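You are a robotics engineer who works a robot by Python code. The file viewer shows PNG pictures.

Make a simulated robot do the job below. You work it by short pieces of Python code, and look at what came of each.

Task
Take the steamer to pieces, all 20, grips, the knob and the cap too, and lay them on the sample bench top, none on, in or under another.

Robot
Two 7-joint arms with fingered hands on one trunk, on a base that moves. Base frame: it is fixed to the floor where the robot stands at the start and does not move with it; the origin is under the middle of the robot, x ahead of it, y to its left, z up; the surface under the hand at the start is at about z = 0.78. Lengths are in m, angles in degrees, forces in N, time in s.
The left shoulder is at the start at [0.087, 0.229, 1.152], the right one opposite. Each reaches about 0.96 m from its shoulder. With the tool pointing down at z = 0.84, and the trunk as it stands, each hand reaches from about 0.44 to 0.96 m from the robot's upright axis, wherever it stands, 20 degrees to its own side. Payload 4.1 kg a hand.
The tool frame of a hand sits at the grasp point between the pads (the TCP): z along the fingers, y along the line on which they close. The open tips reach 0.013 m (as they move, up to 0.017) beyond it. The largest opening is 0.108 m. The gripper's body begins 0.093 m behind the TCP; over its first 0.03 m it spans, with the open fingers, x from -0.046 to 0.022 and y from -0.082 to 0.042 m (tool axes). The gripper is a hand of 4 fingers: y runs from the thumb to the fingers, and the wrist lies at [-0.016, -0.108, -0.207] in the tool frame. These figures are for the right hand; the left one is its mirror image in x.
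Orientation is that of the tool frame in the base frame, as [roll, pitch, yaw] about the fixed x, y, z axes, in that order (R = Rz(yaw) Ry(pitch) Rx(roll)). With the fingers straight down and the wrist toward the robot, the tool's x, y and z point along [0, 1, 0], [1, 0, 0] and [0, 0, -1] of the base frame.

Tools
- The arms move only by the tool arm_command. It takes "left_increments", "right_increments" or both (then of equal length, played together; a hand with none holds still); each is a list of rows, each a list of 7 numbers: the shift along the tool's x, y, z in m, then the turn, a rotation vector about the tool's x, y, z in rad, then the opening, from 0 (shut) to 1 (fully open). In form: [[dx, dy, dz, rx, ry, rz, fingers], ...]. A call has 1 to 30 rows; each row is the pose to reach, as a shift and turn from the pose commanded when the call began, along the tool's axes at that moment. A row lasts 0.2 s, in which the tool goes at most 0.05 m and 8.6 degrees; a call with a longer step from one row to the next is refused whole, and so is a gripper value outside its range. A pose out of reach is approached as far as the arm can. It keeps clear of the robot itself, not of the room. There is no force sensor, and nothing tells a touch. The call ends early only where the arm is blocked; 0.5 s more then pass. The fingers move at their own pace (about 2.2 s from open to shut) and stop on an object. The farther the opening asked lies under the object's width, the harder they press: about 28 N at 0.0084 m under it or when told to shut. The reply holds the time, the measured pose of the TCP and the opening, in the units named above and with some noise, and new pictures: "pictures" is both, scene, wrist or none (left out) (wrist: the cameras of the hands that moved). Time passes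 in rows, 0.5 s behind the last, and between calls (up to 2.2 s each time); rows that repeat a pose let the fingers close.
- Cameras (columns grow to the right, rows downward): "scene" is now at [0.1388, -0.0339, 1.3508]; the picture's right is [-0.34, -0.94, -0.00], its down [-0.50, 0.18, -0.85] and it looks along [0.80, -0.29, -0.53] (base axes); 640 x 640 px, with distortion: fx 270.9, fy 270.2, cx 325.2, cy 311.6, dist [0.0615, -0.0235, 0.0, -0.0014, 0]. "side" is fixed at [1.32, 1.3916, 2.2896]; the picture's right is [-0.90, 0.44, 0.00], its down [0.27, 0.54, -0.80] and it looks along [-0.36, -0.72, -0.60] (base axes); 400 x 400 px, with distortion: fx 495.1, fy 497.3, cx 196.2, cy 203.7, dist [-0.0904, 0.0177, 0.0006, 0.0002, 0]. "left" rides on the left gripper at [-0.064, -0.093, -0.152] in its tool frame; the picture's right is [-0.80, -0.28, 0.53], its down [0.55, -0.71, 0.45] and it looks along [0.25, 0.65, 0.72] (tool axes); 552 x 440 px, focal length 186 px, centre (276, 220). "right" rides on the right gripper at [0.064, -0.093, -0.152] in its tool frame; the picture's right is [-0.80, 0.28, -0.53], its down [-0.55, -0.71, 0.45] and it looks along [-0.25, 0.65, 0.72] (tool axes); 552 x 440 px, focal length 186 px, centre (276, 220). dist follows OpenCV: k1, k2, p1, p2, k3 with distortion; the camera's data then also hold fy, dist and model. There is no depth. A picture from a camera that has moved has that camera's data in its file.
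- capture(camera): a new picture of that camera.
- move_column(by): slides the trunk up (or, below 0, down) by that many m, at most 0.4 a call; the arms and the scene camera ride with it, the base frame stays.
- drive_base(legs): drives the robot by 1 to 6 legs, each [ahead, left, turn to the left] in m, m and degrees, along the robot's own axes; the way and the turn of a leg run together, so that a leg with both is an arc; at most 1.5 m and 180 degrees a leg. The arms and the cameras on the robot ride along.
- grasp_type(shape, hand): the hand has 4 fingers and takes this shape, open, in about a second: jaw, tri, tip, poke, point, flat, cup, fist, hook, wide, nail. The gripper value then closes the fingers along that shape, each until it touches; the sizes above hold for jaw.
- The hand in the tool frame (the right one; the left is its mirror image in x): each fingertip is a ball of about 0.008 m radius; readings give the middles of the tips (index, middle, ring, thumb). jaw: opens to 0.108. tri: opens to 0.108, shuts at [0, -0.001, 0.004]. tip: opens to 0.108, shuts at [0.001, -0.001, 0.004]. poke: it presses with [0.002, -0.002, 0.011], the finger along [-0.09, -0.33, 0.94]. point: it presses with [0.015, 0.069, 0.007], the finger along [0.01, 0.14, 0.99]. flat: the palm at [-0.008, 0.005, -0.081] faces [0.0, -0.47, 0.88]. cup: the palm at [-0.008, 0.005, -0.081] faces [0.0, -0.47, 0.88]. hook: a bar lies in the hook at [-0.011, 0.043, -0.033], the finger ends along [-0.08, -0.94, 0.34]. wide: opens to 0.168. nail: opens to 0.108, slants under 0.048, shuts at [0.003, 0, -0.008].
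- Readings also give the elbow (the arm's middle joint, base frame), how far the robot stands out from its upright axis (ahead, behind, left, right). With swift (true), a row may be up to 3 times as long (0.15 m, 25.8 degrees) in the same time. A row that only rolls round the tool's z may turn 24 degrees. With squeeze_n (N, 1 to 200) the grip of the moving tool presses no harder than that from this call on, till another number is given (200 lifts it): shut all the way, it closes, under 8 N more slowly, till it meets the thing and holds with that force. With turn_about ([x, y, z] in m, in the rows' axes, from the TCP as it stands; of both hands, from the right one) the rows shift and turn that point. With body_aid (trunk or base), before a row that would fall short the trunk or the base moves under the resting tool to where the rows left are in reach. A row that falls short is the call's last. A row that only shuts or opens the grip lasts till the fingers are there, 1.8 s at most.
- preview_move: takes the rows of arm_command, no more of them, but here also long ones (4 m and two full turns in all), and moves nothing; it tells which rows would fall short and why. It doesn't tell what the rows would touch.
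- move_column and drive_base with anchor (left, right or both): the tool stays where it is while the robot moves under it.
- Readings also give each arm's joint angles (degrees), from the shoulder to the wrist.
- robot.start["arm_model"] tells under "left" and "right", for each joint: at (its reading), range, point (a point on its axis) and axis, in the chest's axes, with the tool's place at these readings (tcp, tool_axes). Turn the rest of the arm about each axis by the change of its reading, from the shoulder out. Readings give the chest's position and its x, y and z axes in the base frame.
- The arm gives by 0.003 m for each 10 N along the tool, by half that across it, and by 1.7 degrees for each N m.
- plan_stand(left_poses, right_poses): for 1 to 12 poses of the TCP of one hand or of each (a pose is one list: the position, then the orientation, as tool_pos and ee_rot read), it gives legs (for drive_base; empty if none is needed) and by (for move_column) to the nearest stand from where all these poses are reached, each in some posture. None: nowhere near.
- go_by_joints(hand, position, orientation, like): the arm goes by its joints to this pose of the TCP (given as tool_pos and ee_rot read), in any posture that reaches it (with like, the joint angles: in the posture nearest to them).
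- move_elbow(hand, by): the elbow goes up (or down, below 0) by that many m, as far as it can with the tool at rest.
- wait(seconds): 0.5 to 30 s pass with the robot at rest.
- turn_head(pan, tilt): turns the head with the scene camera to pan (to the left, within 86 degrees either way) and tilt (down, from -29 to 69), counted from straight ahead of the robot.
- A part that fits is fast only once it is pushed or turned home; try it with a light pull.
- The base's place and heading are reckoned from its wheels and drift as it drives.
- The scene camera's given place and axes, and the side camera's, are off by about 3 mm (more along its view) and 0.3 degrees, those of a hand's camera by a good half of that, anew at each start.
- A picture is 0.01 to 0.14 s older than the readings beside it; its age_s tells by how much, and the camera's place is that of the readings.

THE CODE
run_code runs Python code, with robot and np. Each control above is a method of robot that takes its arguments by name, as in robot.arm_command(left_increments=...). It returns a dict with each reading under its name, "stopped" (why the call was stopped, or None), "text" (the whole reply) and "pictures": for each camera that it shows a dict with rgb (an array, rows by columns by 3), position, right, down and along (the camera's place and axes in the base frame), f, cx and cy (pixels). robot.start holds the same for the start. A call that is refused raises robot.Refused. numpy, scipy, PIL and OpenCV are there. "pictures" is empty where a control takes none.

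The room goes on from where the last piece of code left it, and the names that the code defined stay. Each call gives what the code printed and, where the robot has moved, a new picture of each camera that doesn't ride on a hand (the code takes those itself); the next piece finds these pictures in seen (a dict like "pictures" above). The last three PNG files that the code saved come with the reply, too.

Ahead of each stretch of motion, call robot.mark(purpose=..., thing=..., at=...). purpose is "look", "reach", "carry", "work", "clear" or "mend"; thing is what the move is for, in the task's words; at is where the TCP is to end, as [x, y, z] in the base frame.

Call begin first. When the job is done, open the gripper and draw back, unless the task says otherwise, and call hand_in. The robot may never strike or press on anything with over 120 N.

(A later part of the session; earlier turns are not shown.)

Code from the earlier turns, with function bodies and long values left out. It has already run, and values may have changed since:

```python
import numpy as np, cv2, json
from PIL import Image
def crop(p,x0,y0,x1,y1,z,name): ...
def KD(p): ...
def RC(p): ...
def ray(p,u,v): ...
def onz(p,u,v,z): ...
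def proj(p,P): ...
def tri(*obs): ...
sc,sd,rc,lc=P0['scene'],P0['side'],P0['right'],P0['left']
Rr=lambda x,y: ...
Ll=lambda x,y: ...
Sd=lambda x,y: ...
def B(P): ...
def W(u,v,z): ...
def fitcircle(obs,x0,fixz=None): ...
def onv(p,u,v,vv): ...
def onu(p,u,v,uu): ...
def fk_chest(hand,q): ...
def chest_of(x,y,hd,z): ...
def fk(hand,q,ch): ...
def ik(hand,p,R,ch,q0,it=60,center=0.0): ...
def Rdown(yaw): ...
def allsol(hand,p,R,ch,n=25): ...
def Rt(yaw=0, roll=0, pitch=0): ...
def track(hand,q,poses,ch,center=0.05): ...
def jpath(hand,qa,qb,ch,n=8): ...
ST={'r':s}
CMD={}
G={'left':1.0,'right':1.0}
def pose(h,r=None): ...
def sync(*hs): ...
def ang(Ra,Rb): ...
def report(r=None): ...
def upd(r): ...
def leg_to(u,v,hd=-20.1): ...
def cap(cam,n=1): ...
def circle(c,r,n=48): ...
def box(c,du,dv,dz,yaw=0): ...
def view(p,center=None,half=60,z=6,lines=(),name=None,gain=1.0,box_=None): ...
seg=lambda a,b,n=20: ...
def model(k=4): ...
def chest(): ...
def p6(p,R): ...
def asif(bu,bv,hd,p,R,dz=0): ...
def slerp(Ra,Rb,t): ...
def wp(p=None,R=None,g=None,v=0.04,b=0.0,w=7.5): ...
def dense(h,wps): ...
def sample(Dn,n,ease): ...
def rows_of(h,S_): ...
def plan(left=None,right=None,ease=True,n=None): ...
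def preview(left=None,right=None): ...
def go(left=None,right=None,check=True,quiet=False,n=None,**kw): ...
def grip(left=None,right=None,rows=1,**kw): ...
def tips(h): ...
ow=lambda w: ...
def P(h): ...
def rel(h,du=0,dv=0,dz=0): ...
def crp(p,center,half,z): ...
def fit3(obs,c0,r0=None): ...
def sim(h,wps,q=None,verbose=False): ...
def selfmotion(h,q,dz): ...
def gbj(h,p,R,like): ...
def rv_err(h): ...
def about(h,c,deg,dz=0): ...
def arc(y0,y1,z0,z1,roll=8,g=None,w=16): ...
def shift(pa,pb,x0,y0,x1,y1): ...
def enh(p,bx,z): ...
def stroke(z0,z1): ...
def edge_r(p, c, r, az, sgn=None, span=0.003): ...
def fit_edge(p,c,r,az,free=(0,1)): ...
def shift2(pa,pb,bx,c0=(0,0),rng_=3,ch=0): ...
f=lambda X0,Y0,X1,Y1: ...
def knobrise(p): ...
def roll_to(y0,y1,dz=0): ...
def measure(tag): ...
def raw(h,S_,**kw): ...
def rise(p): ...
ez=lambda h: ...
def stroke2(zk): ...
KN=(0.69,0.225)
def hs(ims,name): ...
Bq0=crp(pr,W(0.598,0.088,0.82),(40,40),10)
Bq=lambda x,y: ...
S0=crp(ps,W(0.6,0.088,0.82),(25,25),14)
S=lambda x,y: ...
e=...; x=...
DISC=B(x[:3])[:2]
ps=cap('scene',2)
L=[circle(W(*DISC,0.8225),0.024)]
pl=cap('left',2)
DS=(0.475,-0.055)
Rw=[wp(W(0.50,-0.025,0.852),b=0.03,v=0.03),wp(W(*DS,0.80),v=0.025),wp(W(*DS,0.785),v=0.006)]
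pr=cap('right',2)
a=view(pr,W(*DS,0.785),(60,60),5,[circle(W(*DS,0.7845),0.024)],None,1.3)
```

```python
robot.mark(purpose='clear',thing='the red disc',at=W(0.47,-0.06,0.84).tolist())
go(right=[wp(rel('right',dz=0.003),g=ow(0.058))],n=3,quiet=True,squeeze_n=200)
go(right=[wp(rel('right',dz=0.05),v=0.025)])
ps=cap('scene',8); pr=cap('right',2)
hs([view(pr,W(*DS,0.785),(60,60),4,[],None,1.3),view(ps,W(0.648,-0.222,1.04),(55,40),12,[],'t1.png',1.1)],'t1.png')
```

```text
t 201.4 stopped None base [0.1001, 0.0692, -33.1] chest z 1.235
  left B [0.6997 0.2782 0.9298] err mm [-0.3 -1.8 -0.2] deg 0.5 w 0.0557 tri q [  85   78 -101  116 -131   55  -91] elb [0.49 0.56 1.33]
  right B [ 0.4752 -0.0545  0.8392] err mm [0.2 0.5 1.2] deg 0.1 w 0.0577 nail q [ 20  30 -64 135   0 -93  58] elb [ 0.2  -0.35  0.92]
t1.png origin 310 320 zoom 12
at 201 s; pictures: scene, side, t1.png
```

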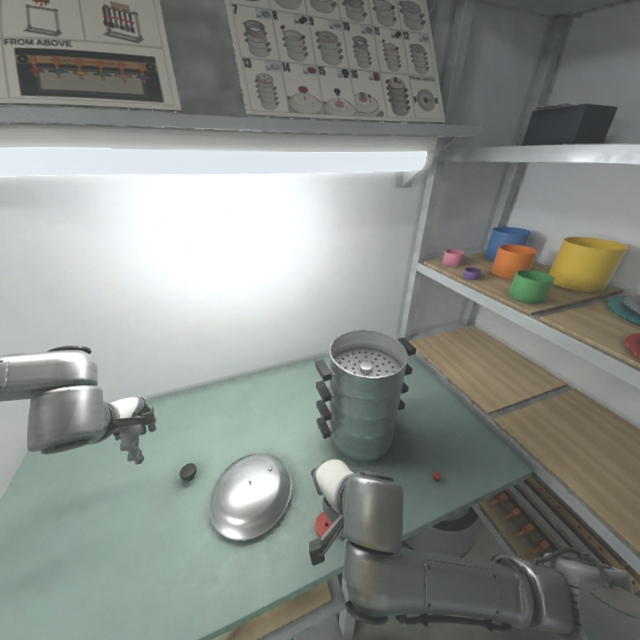

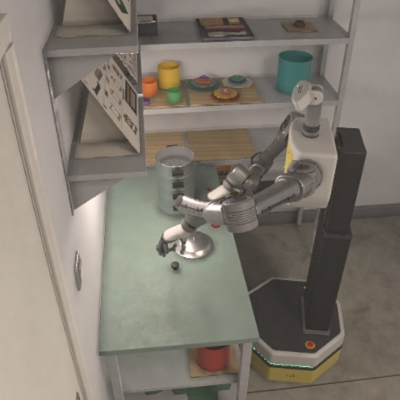

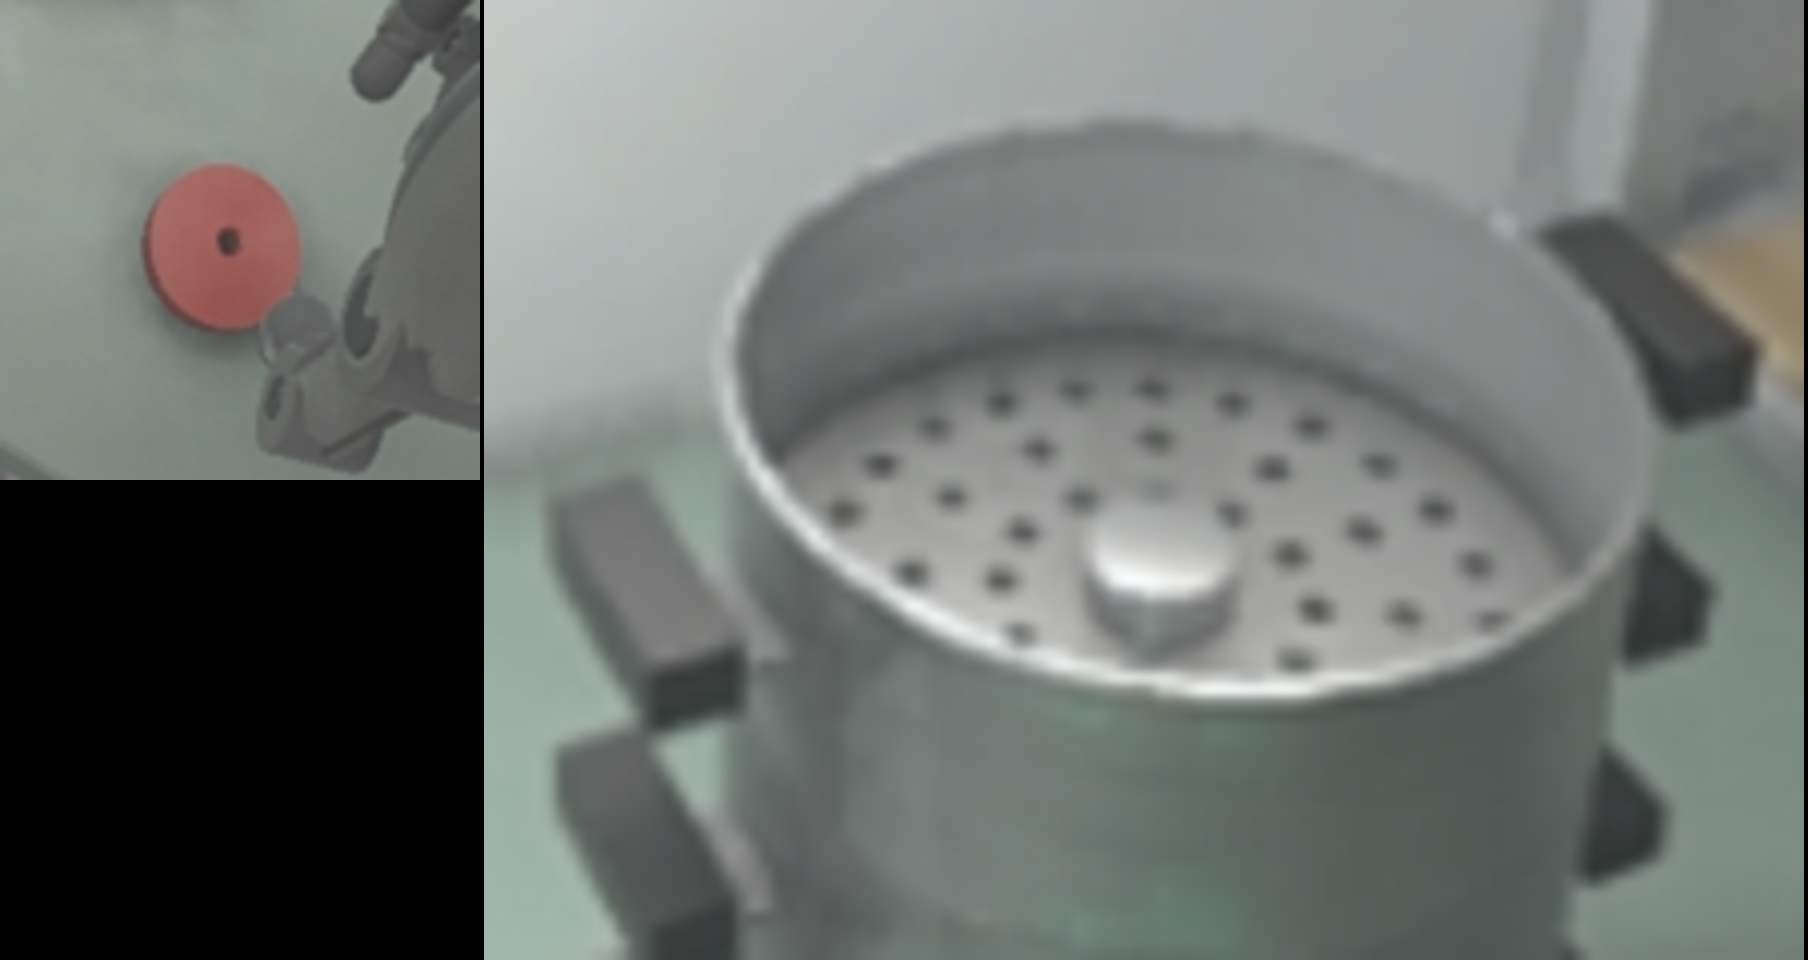

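```python
S=lambda x,y:(ps,310+(x-484)/12,320+y/12)
x,e=fitcircle([S(722,370),S(790,510),S(950,625),S(1240,695),S(1500,645),S(1655,450),S(1500,215),S(1130,120),S(850,185)],list(W(0.648,-0.222,1.07))+[0.09],1.07); print('rim',B(x[:3]),x[3],e); c0=x[:2]
def onaxis(o,c=None):
    O,d=ray(*o); c=c0 if c is None else c; t=((c-O[:2])@d[:2])/(d[:2]@d[:2]); return B(O+t*d)
print('knob top',onaxis(S(1162,548)))
print('knob dia',np.linalg.norm(onz(*S(1086,552),1.045)-onz(*S(1240,556),1.045)))
for z in (1.02,1.025,1.03):
    for pts in ([S(1080,499),S(1022,531),S(1001,580),S(1019,633),S(1232,513),S(1290,554),S(1317,609),S(1297,660)],[S(843,512),S(882,465),S(935,428),S(1002,403),S(1076,390),S(1153,390),S(1233,403),S(1311,426),S(1379,464),S(1436,510),S(1476,565),S(1491,621)],[S(785,455),S(900,378),S(1120,338),S(1350,385),S(1570,565)]):
        x,e=fitcircle(pts,list(W(0.648,-0.222,z))+[0.05],z); print(z,B(x[:3])[:2],round(x[3],4))
upd(robot.grasp_type(shape='tip',hand='right')); G['right']=1.0
RgR=Rt(-1,-12); RhL=Rt(-25,10)
Rw=[wp(W(0.47,-0.22,0.98),Rt(-5,-8),b=0.08),wp(W(0.52,-0.33,1.11),b=0.06),wp(W(0.651,-0.338,1.10),RgR,ow(0.078))]
Lw=[wp(W(0.66,-0.02,1.15),Rt(-20,8),b=0.1),wp(W(0.648,-0.222,1.125),RhL,ow(0.05))]
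sim('right',Rw,verbose=True); print(sim('left',Lw+[wp(W(0.648,-0.222,1.035))]))
preview(Lw+[wp(W(0.648,-0.222,1.035))],Rw+[wp(W(0.651,-0.338,1.052))])
```

```text
rim [ 0.6467 -0.2259  1.07  ] 0.08921947310895076 [ 1.6 -0.1 -0.6  0.1 -0.5 -0.1  1.3 -1.2 -0.5]
knob top [ 0.6471 -0.2253  1.0242]
knob dia 0.029656772375458957
1.02 [ 0.6395 -0.2204] 0.0313
1.02 [ 0.6387 -0.2199] 0.0667
1.02 [ 0.637  -0.2193] 0.0862
1.025 [ 0.6347 -0.2173] 0.031
1.025 [ 0.6339 -0.2169] 0.066
1.025 [ 0.6323 -0.2163] 0.0853
1.03 [ 0.6299 -0.2143] 0.0306
1.03 [ 0.6292 -0.2139] 0.0652
1.03 [ 0.6276 -0.2133] 0.0843
[ 0.47 -0.07  0.85] [ 20.  33. -61. 137.   2. -93.  58.] 0.0 [ 0.19 -0.36  0.93] [ 0.37 -0.1   1.06]
[ 0.47 -0.1   0.88] [ 16.  32. -51. 141.   6. -96.  52.] 0.0 [ 0.17 -0.35  0.92] [ 0.37 -0.13  1.08]
[ 0.47 -0.13  0.9 ] [   3.   -0.  -24.  141.   -3. -107.   11.] 0.0 [ 0.14 -0.15  0.86] [ 0.36 -0.16  1.11]
[ 0.47 -0.16  0.93] [   8.  -20.   -4.  141.  -14. -112.  -17.] 0.022 [ 0.19 -0.04  0.88] [ 0.36 -0.2   1.13]
[ 0.47 -0.19  0.95] [  14.  -20.    9.  141.  -20. -112.  -32.] 0.084 [ 0.23 -0.05  0.89] [ 0.35 -0.24  1.14]
[ 0.48 -0.22  0.98] [  20.  -20.   16.  141.  -21. -112.  -34.] 0.082 [ 0.25 -0.05  0.9 ] [ 0.35 -0.26  1.15]
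[ 0.48 -0.24  1.01] [  29.  -20.   24.  138.  -23. -112.  -37.] 0.081 [ 0.3  -0.06  0.92] [ 0.36 -0.28  1.17]
[ 0.49 -0.27  1.04] [  52.  -20.   48.  127.  -30. -112.  -48.] 0.096 [ 0.4  -0.06  1.01] [ 0.4  -0.33  1.21]
[ 0.5  -0.29  1.07] [ 105.  -20.  105.  126.  -58. -104.  -85.] 0.0 [ 0.47 -0.    1.27] [ 0.39 -0.33  1.27]
[ 0.52 -0.32  1.09] [ 106.  -16.  103.  120.  -60. -104.  -83.] 0.0 [ 0.47 -0.03  1.29] [ 0.41 -0.35  1.29]
[ 0.55 -0.33  1.1 ] [ 106.  -13.  103.  112.  -60. -102.  -79.] 0.0 [ 0.48 -0.04  1.3 ] [ 0.44 -0.37  1.31]
[ 0.59 -0.33  1.1 ] [ 106.  -12.  104.  105.  -58. -100.  -74.] 0.0 [ 0.48 -0.05  1.3 ] [ 0.48 -0.38  1.31]
[ 0.63 -0.34  1.1 ] [105. -10. 104.  97. -57. -97. -69.] 0.0 [ 0.48 -0.06  1.3 ] [ 0.52 -0.39  1.3 ]
[ 0.65 -0.34  1.1 ] [104.  -9. 105.  93. -56. -96. -67.] 0.0 [ 0.48 -0.07  1.3 ] [ 0.54 -0.39  1.3 ]
(array([ 101.5489,   20.4166,  -88.916 ,   75.9286, -108.0513,   55.5235, -101.8535]), np.float64(1.4148033891407988e-05), array([ 0.189, -0.129]), array([0.57, 0.19, 1.33]))
preview 18 rows: right hand would fall short: row 6, 7, 8, 9, 10, 11, 12, 13 (row 6: joint 4, 6 at its end (1 is at the shoulder); short by 0.029 m and 1.0 degrees; another posture of the arm reaches the last pose; with body_aid the robot looks for a place from which the rows are in reach)
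at 202 s; pictures: scene, side
```

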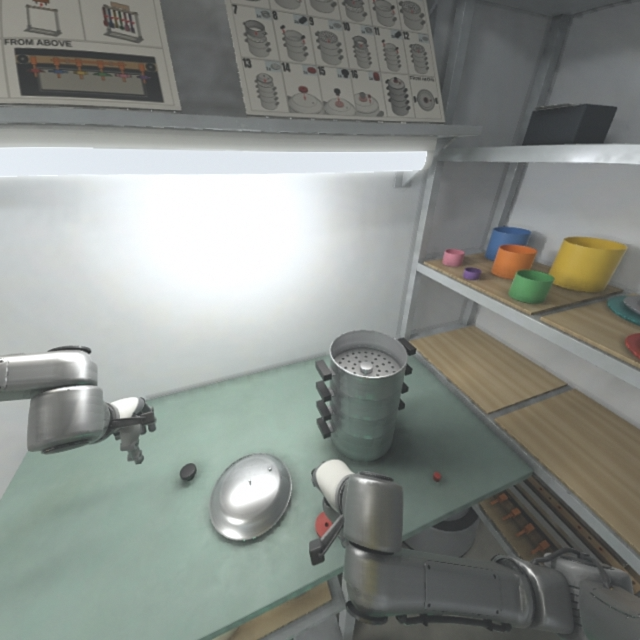

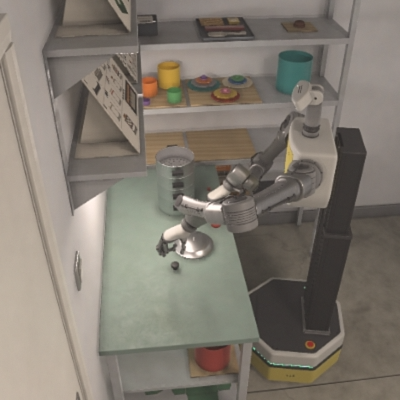

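```python
Rw=[wp(W(0.47,-0.28,0.84),Rt(-10,-8),ow(0.078),b=0.08),wp(W(0.575,-0.415,0.90),Rt(-10,-8),b=0.08),wp(W(0.63,-0.40,1.10),b=0.05),wp(W(0.653,-0.338,1.095),RgR)]
q,_,_,_=sim('right',Rw+[wp(W(0.653,-0.338,1.052))],verbose=True)
preview(Lw+[wp(W(0.648,-0.222,1.025))],Rw+[wp(W(0.653,-0.338,1.052))])
```

```text
[ 0.47 -0.07  0.84] [ 19.  34. -62. 136.   1. -90.  59.] 0.0 [ 0.18 -0.36  0.93] [ 0.37 -0.1   1.04]
[ 0.47 -0.11  0.84] [ 16.  39. -57. 137.   4. -86.  59.] 0.0 [ 0.16 -0.39  0.94] [ 0.37 -0.14  1.04]
[ 0.47 -0.15  0.84] [ 13.  44. -53. 138.   7. -82.  60.] 0.0 [ 0.13 -0.41  0.96] [ 0.36 -0.18  1.04]
[ 0.47 -0.19  0.84] [ 10.  49. -48. 138.  10. -77.  60.] 0.0 [ 0.11 -0.43  0.98] [ 0.36 -0.21  1.04]
[ 0.47 -0.23  0.84] [  8.  53. -43. 137.  14. -72.  61.] 0.0 [ 0.09 -0.45  1.  ] [ 0.36 -0.25  1.04]
[ 0.48 -0.26  0.84] [  6.  57. -38. 135.  19. -67.  61.] 0.0 [ 0.08 -0.47  1.02] [ 0.37 -0.29  1.05]
[ 0.49 -0.3   0.85] [  7.  61. -35. 132.  25. -63.  60.] 0.0 [ 0.07 -0.48  1.04] [ 0.38 -0.32  1.05]
[ 0.51 -0.33  0.86] [  9.  64. -33. 128.  31. -60.  57.] 0.0 [ 0.08 -0.49  1.06] [ 0.4  -0.36  1.07]
[ 0.53 -0.36  0.88] [ 12.  66. -32. 124.  37. -58.  54.] 0.0 [ 0.1  -0.5   1.08] [ 0.42 -0.38  1.08]
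[ 0.55 -0.38  0.89] [ 16.  68. -31. 120.  43. -57.  51.] 0.0 [ 0.11 -0.51  1.09] [ 0.44 -0.41  1.1 ]
[ 0.57 -0.4   0.92] [ 21.  69. -31. 118.  48. -57.  48.] 0.0 [ 0.13 -0.51  1.11] [ 0.46 -0.43  1.12]
[ 0.59 -0.41  0.95] [ 25.  71. -31. 117.  53. -60.  47.] 0.0 [ 0.14 -0.52  1.13] [ 0.47 -0.43  1.16]
[ 0.6  -0.41  0.99] [ 30.  72. -30. 117.  57. -63.  47.] 0.0 [ 0.16 -0.52  1.15] [ 0.49 -0.43  1.19]
[ 0.61 -0.41  1.03] [ 34.  72. -29. 116.  61. -66.  47.] 0.0 [ 0.17 -0.52  1.16] [ 0.5  -0.43  1.23]
[ 0.62 -0.4   1.06] [ 39.  72. -29. 115.  64. -70.  46.] 0.0 [ 0.19 -0.52  1.18] [ 0.51 -0.43  1.27]
[ 0.63 -0.39  1.09] [ 44.  71. -29. 114.  68. -73.  45.] 0.0 [ 0.21 -0.52  1.19] [ 0.52 -0.42  1.3 ]
[ 0.65 -0.35  1.1 ] [ 47.  68. -30. 113.  70. -73.  43.] 0.0 [ 0.23 -0.51  1.18] [ 0.54 -0.4   1.3 ]
[ 0.65 -0.34  1.07] [ 45.  66. -31. 113.  69. -70.  41.] 0.0 [ 0.24 -0.5   1.16] [ 0.54 -0.4   1.27]
[ 0.65 -0.34  1.05] [ 44.  65. -32. 113.  67. -69.  41.] 0.0 [ 0.23 -0.5   1.15] [ 0.54 -0.4   1.25]
preview 19 rows: every row is in reach
at 202 s; pictures: scene, side
```

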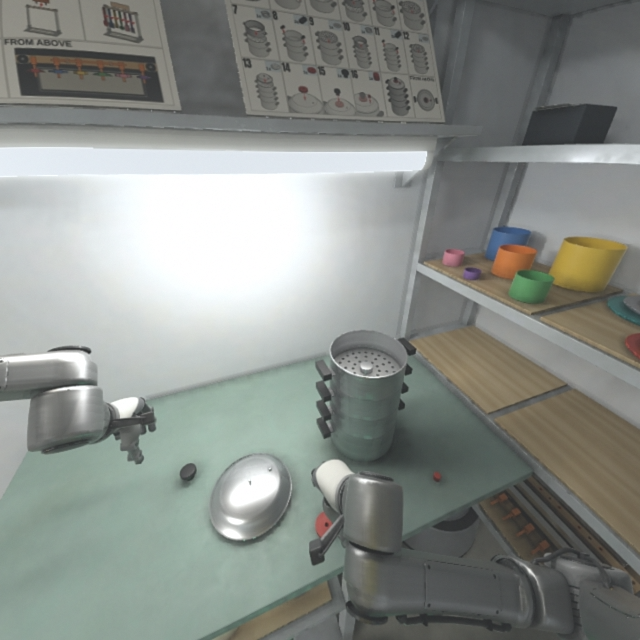

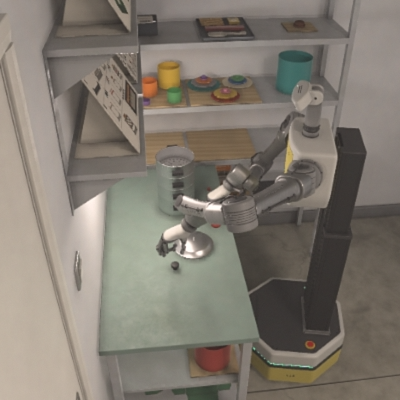

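```python
sdn=cap('side',3)
L=[seg(W(-0.25,-0.6,1.13),W(1.0,-0.6,1.13))]
hs([view(ps,box_=(410,240,640,390),z=4,lines=L),view(rc,box_=(280,260,400,440),z=3.3,lines=L),view(sdn,box_=(230,80,350,130),z=5,lines=L)],'sh.png')
print(ST['r']['stands out'])
for dz in (-0.02,-0.035,-0.05):
    q0,_,el=selfmotion('right',ST['r']['right_joint angles'],dz); print(dz,q0.round(),el,sim('right',Rw+[wp(W(0.653,-0.338,1.052))],q0))
```

```text
[0.64, 0.289, 0.629, 0.473]
-0.02 [ 14.  25. -58. 134.  -3. -94.  49.] [ 0.17 -0.31  0.9 ] (array([ 39.2769,  56.6709, -21.317 , 111.9158,  62.7521, -78.5284,  36.9846]), np.float64(1.4610148495957632e-05), array([-0.501, -0.435]), array([ 0.24, -0.48,  1.1 ]))
-0.035 [ 11.  21. -55. 134.  -5. -94.  44.] [ 0.16 -0.29  0.88] (array([ 37.8056,  51.4333, -15.9063, 111.5561,  59.8927, -84.0449,  34.159 ]), np.float64(1.4232803138470219e-05), array([-0.485, -0.435]), array([ 0.26, -0.46,  1.08]))
-0.05 [  7.  16. -50. 133.  -7. -95.  36.] [ 0.14 -0.25  0.87] (array([ 36.8065,  43.4188,  -8.6623, 110.9737,  55.0155, -91.9349,  29.4586]), np.float64(1.4182921174384335e-05), array([-0.455, -0.435]), array([ 0.27, -0.43,  1.04]))
at 202 s; pictures: sh.png
```

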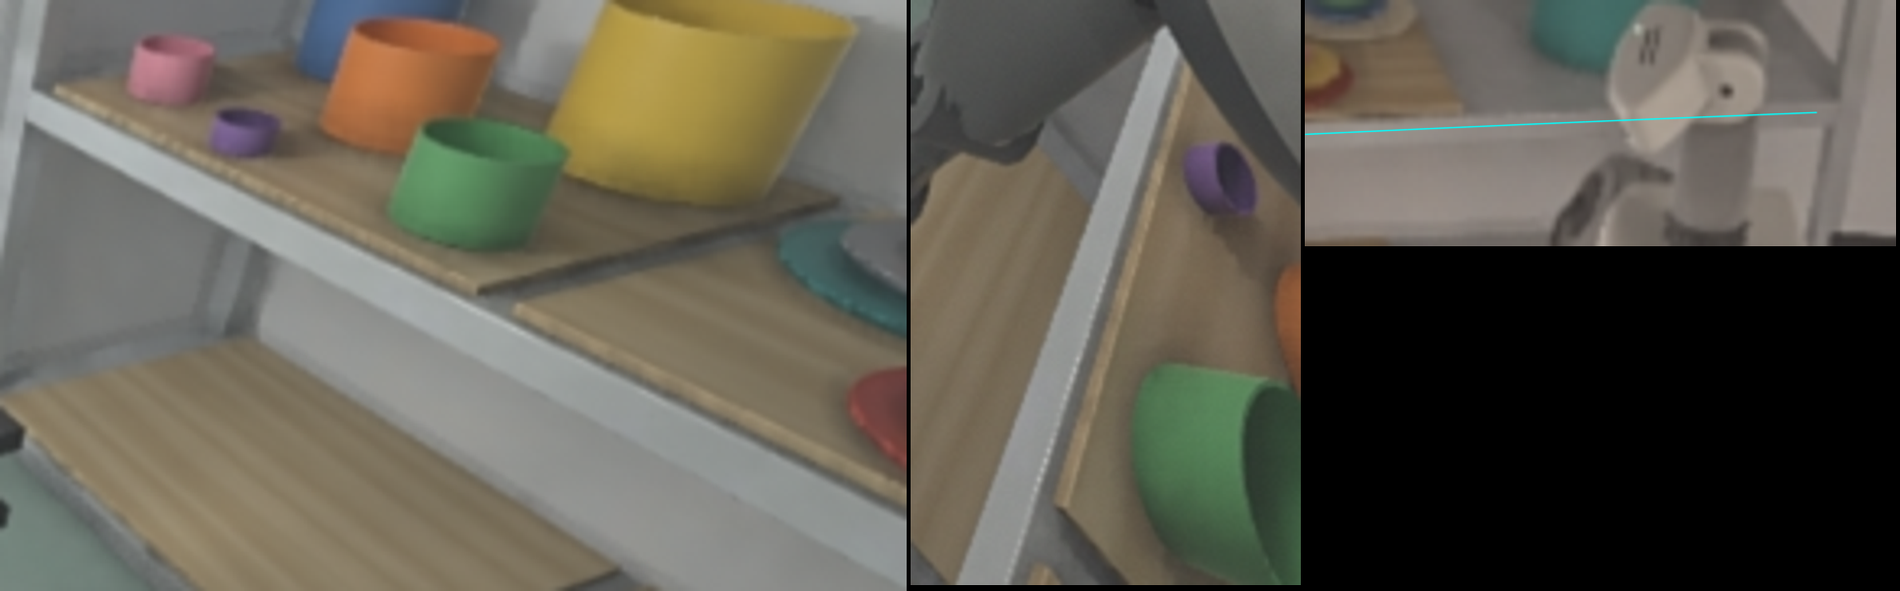

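```python
_go=go
def go(left=None,right=None,**kw):
    if right and np.linalg.norm(dense('right',right)[0][-1][0]-CMD['right'][0])>0.05:
        q,e,mv,el=sim('right',right)
        if mv[0]<-0.505 or mv[1]<-0.52: raise RuntimeError('near shelf %s'%mv)
    return _go(left,right,**kw)
robot.mark(purpose='reach',thing='top right grip (right hand); top plate, to hold the tier down (left hand)',at=W(0.653,-0.336,1.052).tolist())
upd(robot.move_elbow(hand='right',by=-0.04)); report(); sync('right')
go(Lw,Rw)
print(ST['r']['right_fingertips'])
pl=cap('left',3); pr=cap('right',3)
C=np.array([0.648,-0.222])
L=[circle(W(*C,1.07),0.089),circle(W(*C,1.0245),0.0155)]+box(W(0.653,-0.336,1.057),0.052,0.02,0.014)+box(W(0.646,-0.108,1.057),0.052,0.02,0.014)
view(pl,W(0.648,-0.23,1.05),(125,105),6,L,'t2.png',1.2); view(pr,W(0.65,-0.27,1.05),(110,100),6,L,'t3.png',1.2);
```

```text
t 203.1 stopped None base [0.1001, 0.0692, -33.1] chest z 1.2358
  left B [0.6989 0.28   0.9304] err mm [-1.1  0.   0.4] deg 0.5 w 0.0557 tri q [  85   78 -101  116 -131   55  -91] elb [0.49 0.56 1.33]
  right B [ 0.4752 -0.0543  0.8374] err mm [ 0.2  0.7 -0.6] deg 0.2 w 0.1052 tip q [ 12  23 -56 134  -4 -94  46] elb [ 0.16 -0.29  0.89]
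t 207.9 stopped None base [0.1001, 0.0692, -33.1] chest z 1.2364
  left B [ 0.6472 -0.2231  1.1259] err mm [-0.8 -1.1  0.9] deg 0.2 w 0.0501 tri q [ 108   25  -85   77 -101   60 -106] elb [0.57 0.2  1.39]
  right B [ 0.6532 -0.3381  1.095 ] err mm [ 0.2 -0.1  0. ] deg 0.2 w 0.078 tip q [ 42  54 -15 113  63 -88  37] elb [ 0.27 -0.48  1.1 ]
[[0.0002, 0.0471, 0.0041], [-0.0091, -0.0039, -0.0503], [-0.0266, -0.0075, -0.0595], [-0.0049, -0.0475, 0.0021]]
t2.png origin 179 170 zoom 6
t3.png origin 94 151 zoom 6
at 208 s; pictures: scene, side, t2.png, t3.png
```

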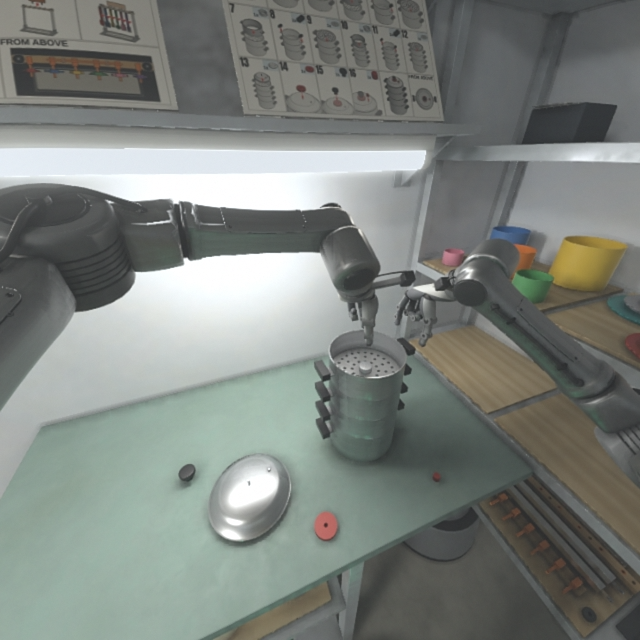

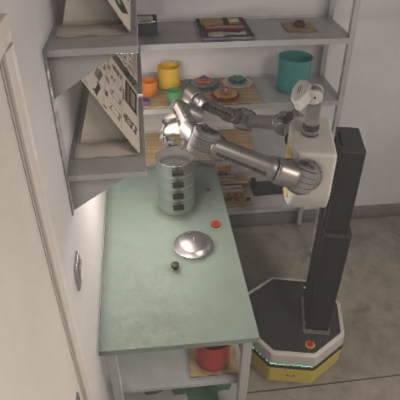

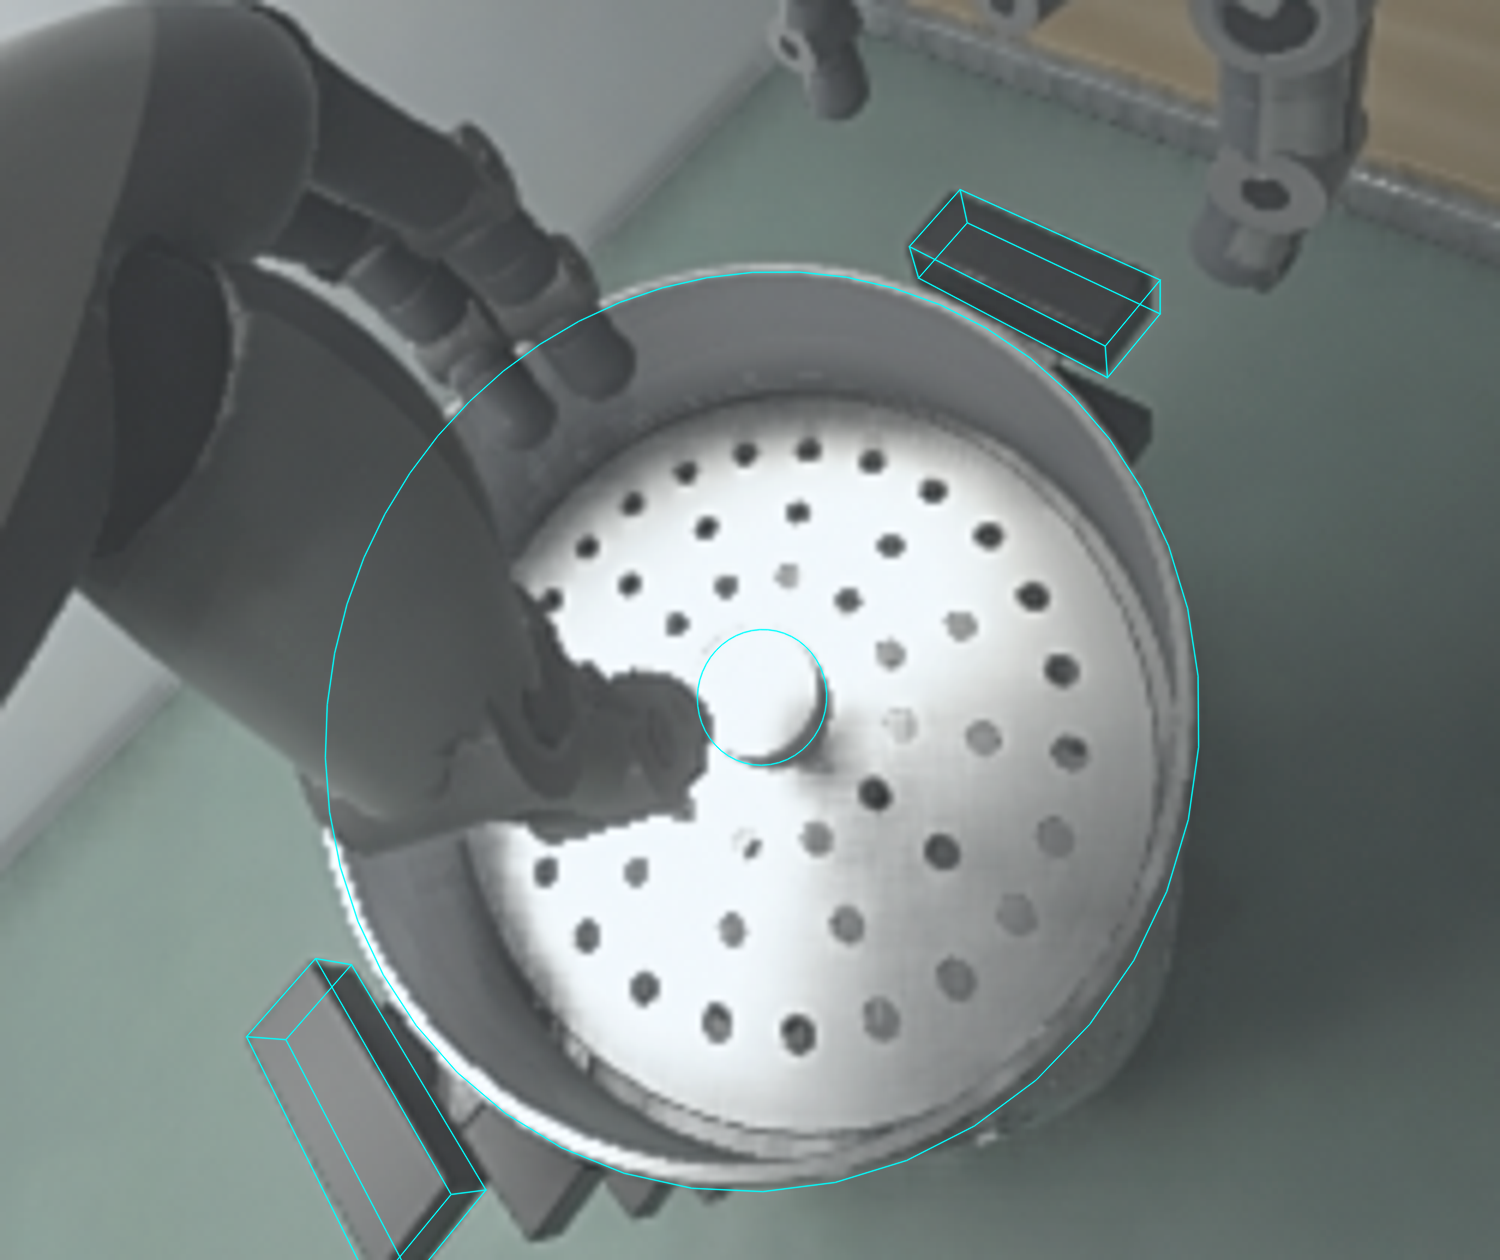

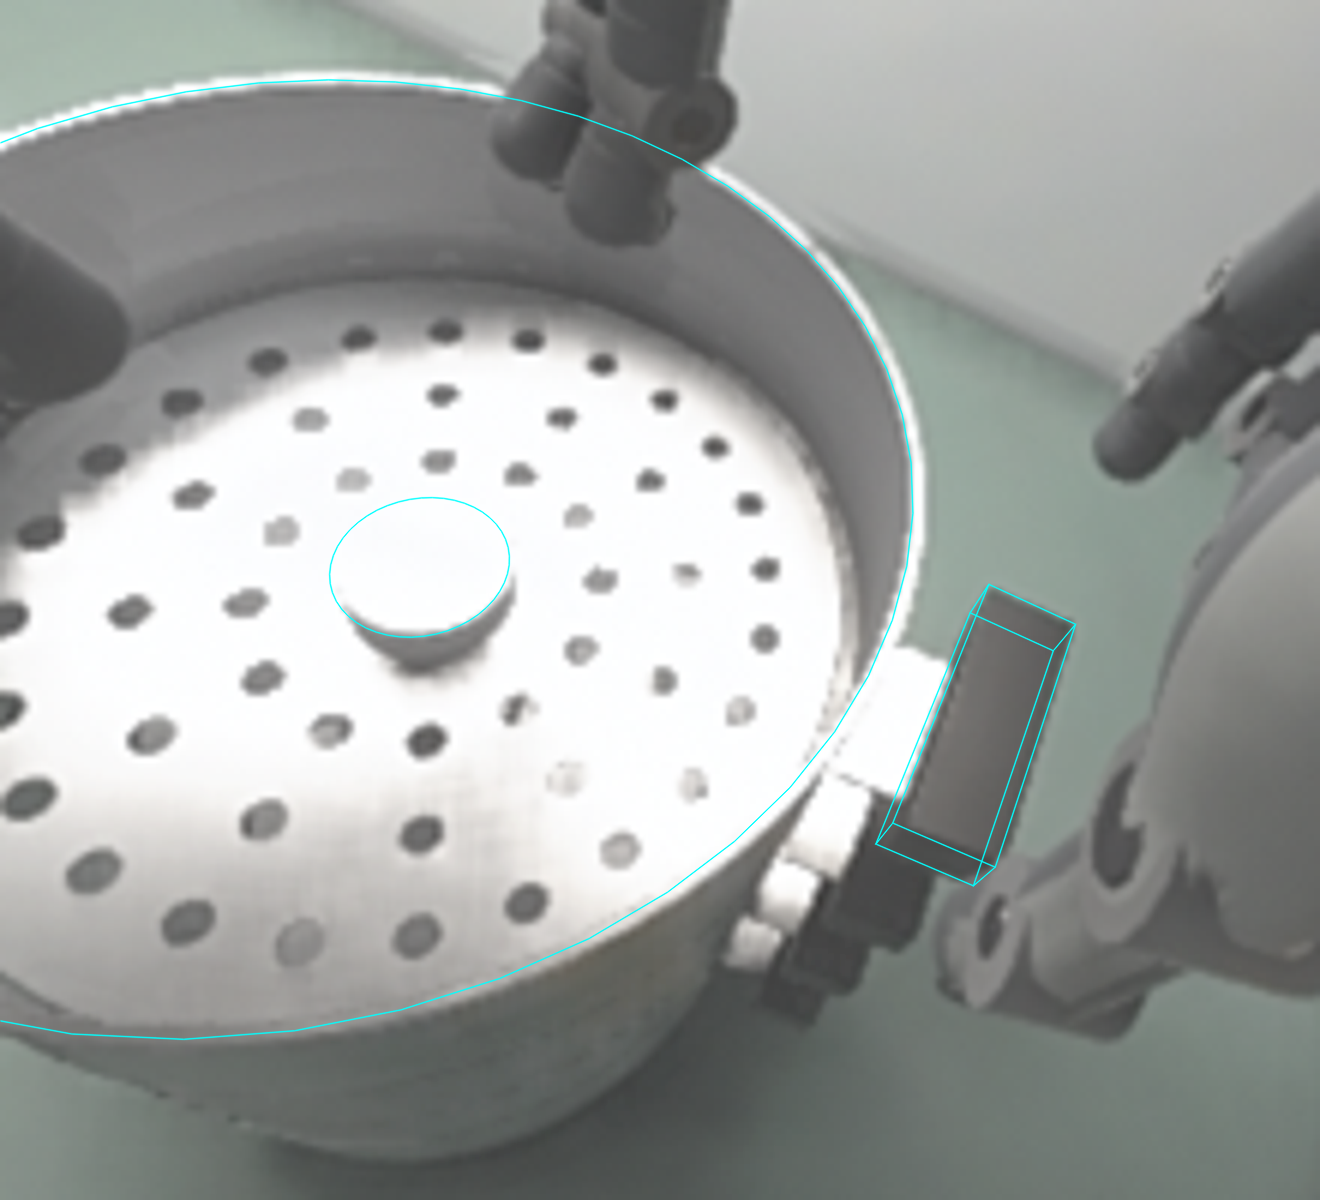

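```python
A=lambda x,y:(pl,179+x/6,170+y/6); Bq=lambda x,y:(pr,94+x/6,151+y/6)
for z in (1.008,1.012,1.016):
    xa,_=fitcircle([A(*q) for q in [(587,547),(685,472),(808,450),(932,490),(1033,596),(1070,752),(1016,915),(881,1020),(717,1022),(587,936)]],list(W(*C,z))+[0.066],z)
    xb,_=fitcircle([Bq(*q) for q in [(41,533),(181,403),(358,338),(528,340),(665,400),(749,503),(765,638),(692,785),(526,903),(300,942),(93,871),(30,798)]],list(W(*C,z))+[0.066],z)
    print(z,B(xa[:3]),round(xa[3],4),B(xb[:3]),round(xb[3],4))
RgR=Rt(1.8,-12)
go([wp(W(0.6495,-0.238,1.04),v=0.03),wp(W(0.6495,-0.238,1.019),v=0.008)],[wp(W(0.653,-0.3355,1.053),RgR,ow(0.07),v=0.02)])
print([B(t) for t in tips('left')])
grip(right=0)
print([B(t) for t in tips('right')])
pl=cap('left',2); pr=cap('right',2)
hs([view(pl,W(0.648,-0.28,1.05),(100,100),4,[],None,1.2),view(pr,W(0.65,-0.30,1.05),(100,100),4,[],None,1.2)],'t4.png')
```

```text
1.008 [ 0.6519 -0.2223  1.008 ] 0.0688 [ 0.6503 -0.2214  1.008 ] 0.0691
1.012 [ 0.6504 -0.2222  1.0026] 0.0678 [ 0.6489 -0.2228  1.0131] 0.068
1.016 [ 0.6489 -0.2221  1.0159] 0.0668 [ 0.6474 -0.2241  1.0164] 0.0669
t 209.8 stopped None base [0.1001, 0.0692, -33.1] chest z 1.2368
  left B [ 0.6501 -0.2383  1.0237] err mm [ 0.6 -0.3  4.7] deg 0.7 w 0.0505 tri q [ 102   19  -90   75 -110   55 -100] elb [0.57 0.17 1.33]
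  right B [ 0.6524 -0.3361  1.0546] err mm [-0.6 -0.6  1.6] deg 0.4 w 0.0708 tip q [ 38  52 -16 112  62 -83  33] elb [ 0.26 -0.47  1.08]
[array([ 0.6766, -0.2609,  1.0219]), array([ 0.6839, -0.2447,  1.0185]), array([ 0.6577, -0.2013,  1.0786]), array([ 0.6218, -0.2226,  1.0201])]
t 212.1 stopped None base [0.1, 0.0692, -33.1] chest z 1.2359
  left B [ 0.6498 -0.2384  1.0251] err mm [ 0.3 -0.4  6.1] deg 0.9 w 0.049 tri q [ 102   19  -90   75 -110   55 -100] elb [0.57 0.17 1.33]
  right B [ 0.6545 -0.3372  1.0534] err mm [ 1.5 -1.7  0.4] deg 0.7 w 0.0454 tip q [ 38  52 -16 112  61 -84  33] elb [ 0.25 -0.47  1.08]
[array([ 0.6854, -0.3289,  1.051 ]), array([ 0.6506, -0.3585,  1.1079]), array([ 0.6466, -0.3777,  1.1113]), array([ 0.6245, -0.3393,  1.0493])]
at 212 s; pictures: scene, side, t4.png
```

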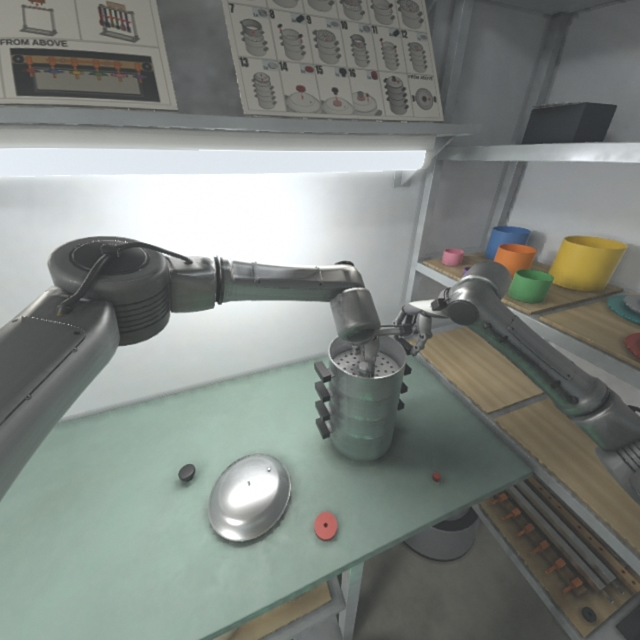

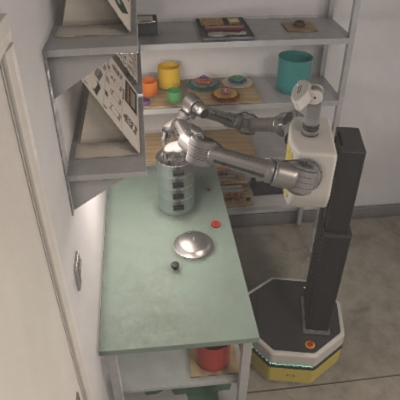

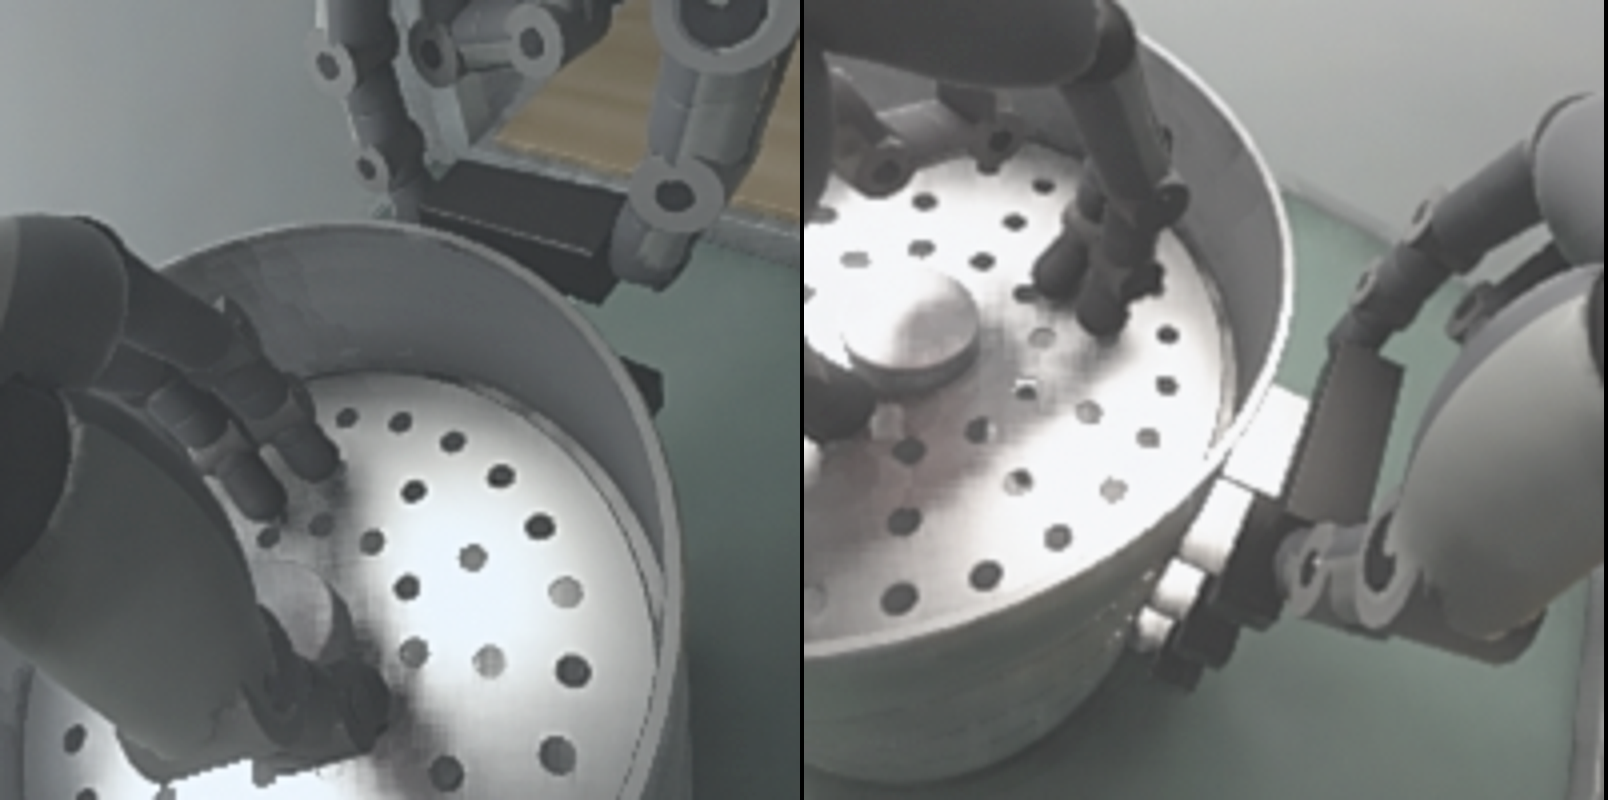

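```python
robot.mark(purpose='work',thing='pull the top right grip off',at=rel('right',dz=0.025).tolist())
go(right=[wp(rel('right',dz=0.005),v=0.0025)])
pl=cap('left',2); pr=cap('right',2)
hs([view(pl,W(0.648,-0.30,1.05),(80,80),5,[],None,1.2),view(pr,W(0.65,-0.32,1.05),(80,80),5,[],None,1.2)],'t5.png')
```

```text
t 213.1 stopped None base [0.1001, 0.0693, -33.1] chest z 1.236
  left B [ 0.6499 -0.2382  1.0248] err mm [ 0.4 -0.2  5.8] deg 0.8 w 0.0504 tri q [ 101   18  -89   74 -110   54 -101] elb [0.57 0.17 1.33]
  right B [ 0.6535 -0.3325  1.06  ] err mm [0.5 3.  2. ] deg 0.4 w 0.0519 tip q [ 39  52 -16 112  63 -84  33] elb [ 0.26 -0.47  1.08]
at 215 s; pictures: scene, side, t5.png
```

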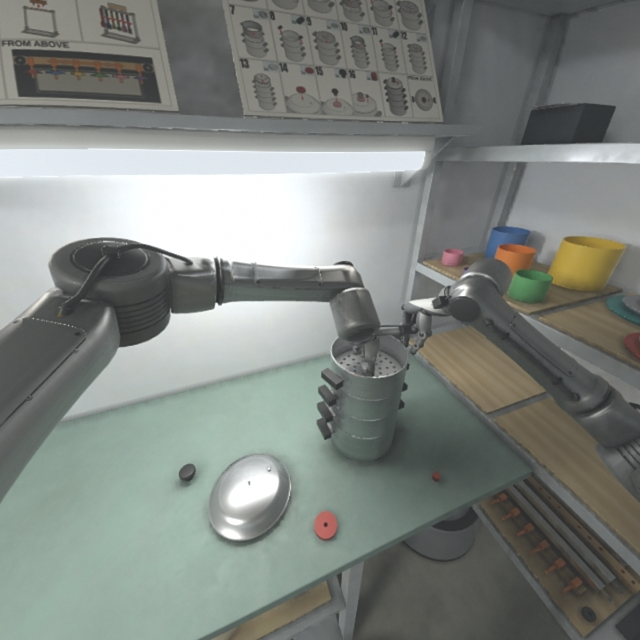

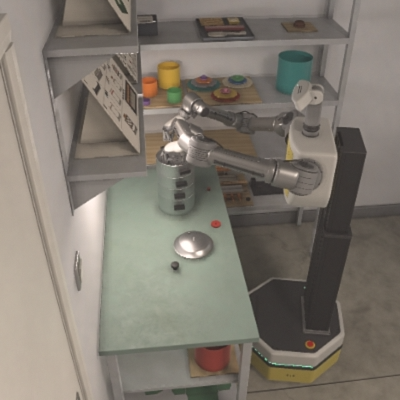

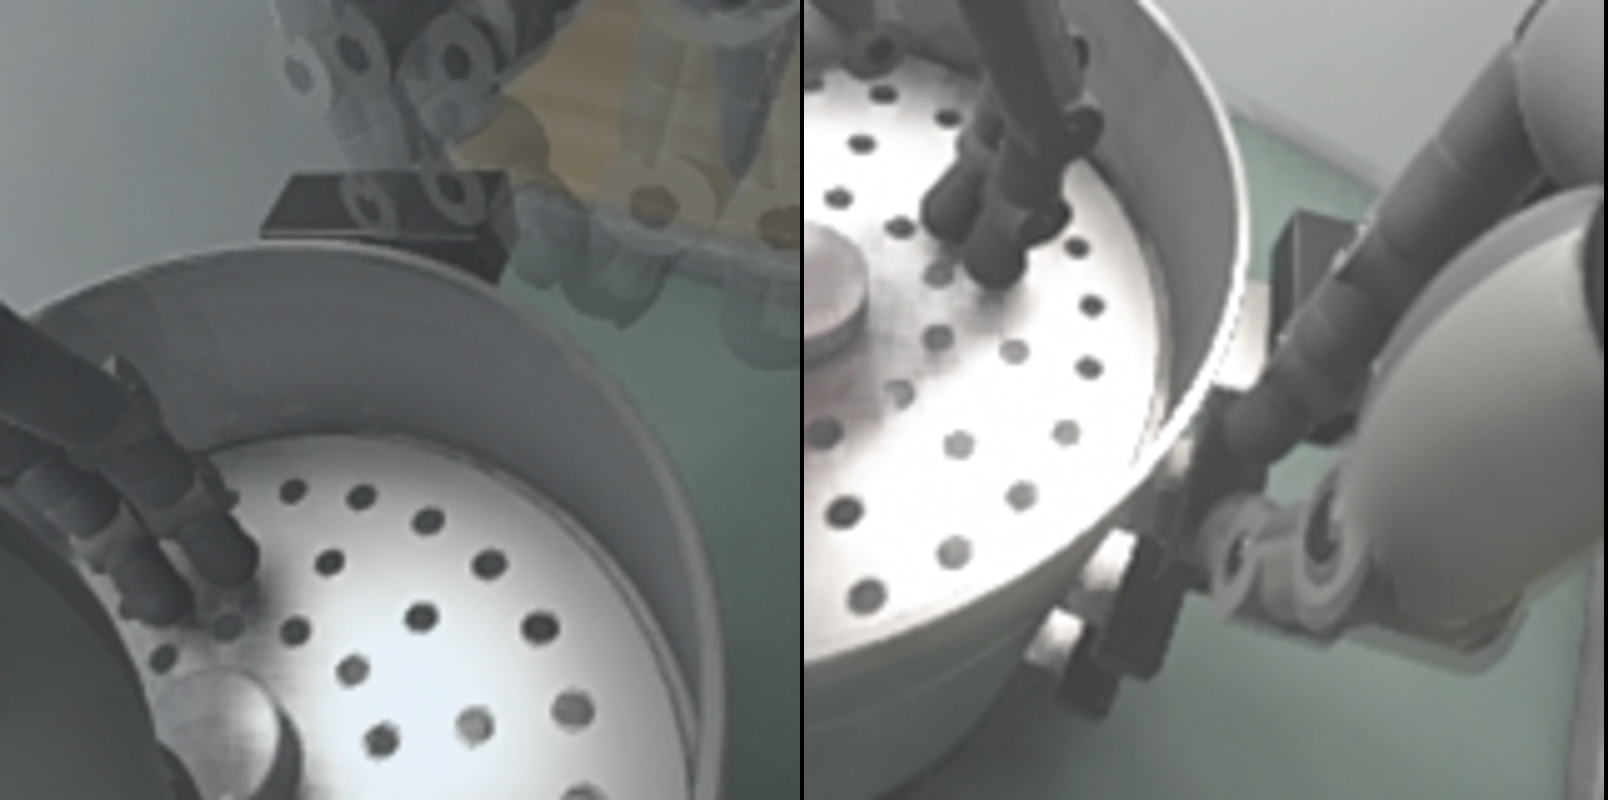

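```python
r=upd(robot.capture(camera='scene')); print(r.keys())
pl=cap('left',3); pr=cap('right',3); ps=cap('scene',4); sdn=cap('side',4)
L=[circle(W(0.6495,-0.222,1.07),0.089)]
view(pl,W(0.648,-0.25,1.05),(150,130),4,L,'t6.png',1.3); view(pr,W(0.65,-0.29,1.03),(130,110),5,L,'t7.png',1.3)
hs([view(ps,W(0.648,-0.222,0.95),(70,75),7,L,None,1.2),view(sdn,W(0.648,-0.222,0.93),(35,45),11,[],None,1.2)],'t8.png')
report()
```

```text
dict_keys(['stopped', 'text', 'taken', 'pictures'])
t6.png origin 127 109 zoom 4
t7.png origin 97 139 zoom 5
t 213.1 stopped None base [0.1001, 0.0693, -33.1] chest z 1.236
  left B [ 0.6499 -0.2382  1.0248] err mm [ 0.4 -0.2  5.8] deg 0.8 w 0.0504 tri q [ 101   18  -89   74 -110   54 -101] elb [0.57 0.17 1.33]
  right B [ 0.6535 -0.3325  1.06  ] err mm [0.5 3.  2. ] deg 0.4 w 0.0519 tip q [ 39  52 -16 112  63 -84  33] elb [ 0.26 -0.47  1.08]
at 215 s; pictures: t6.png, t7.png, t8.png
```

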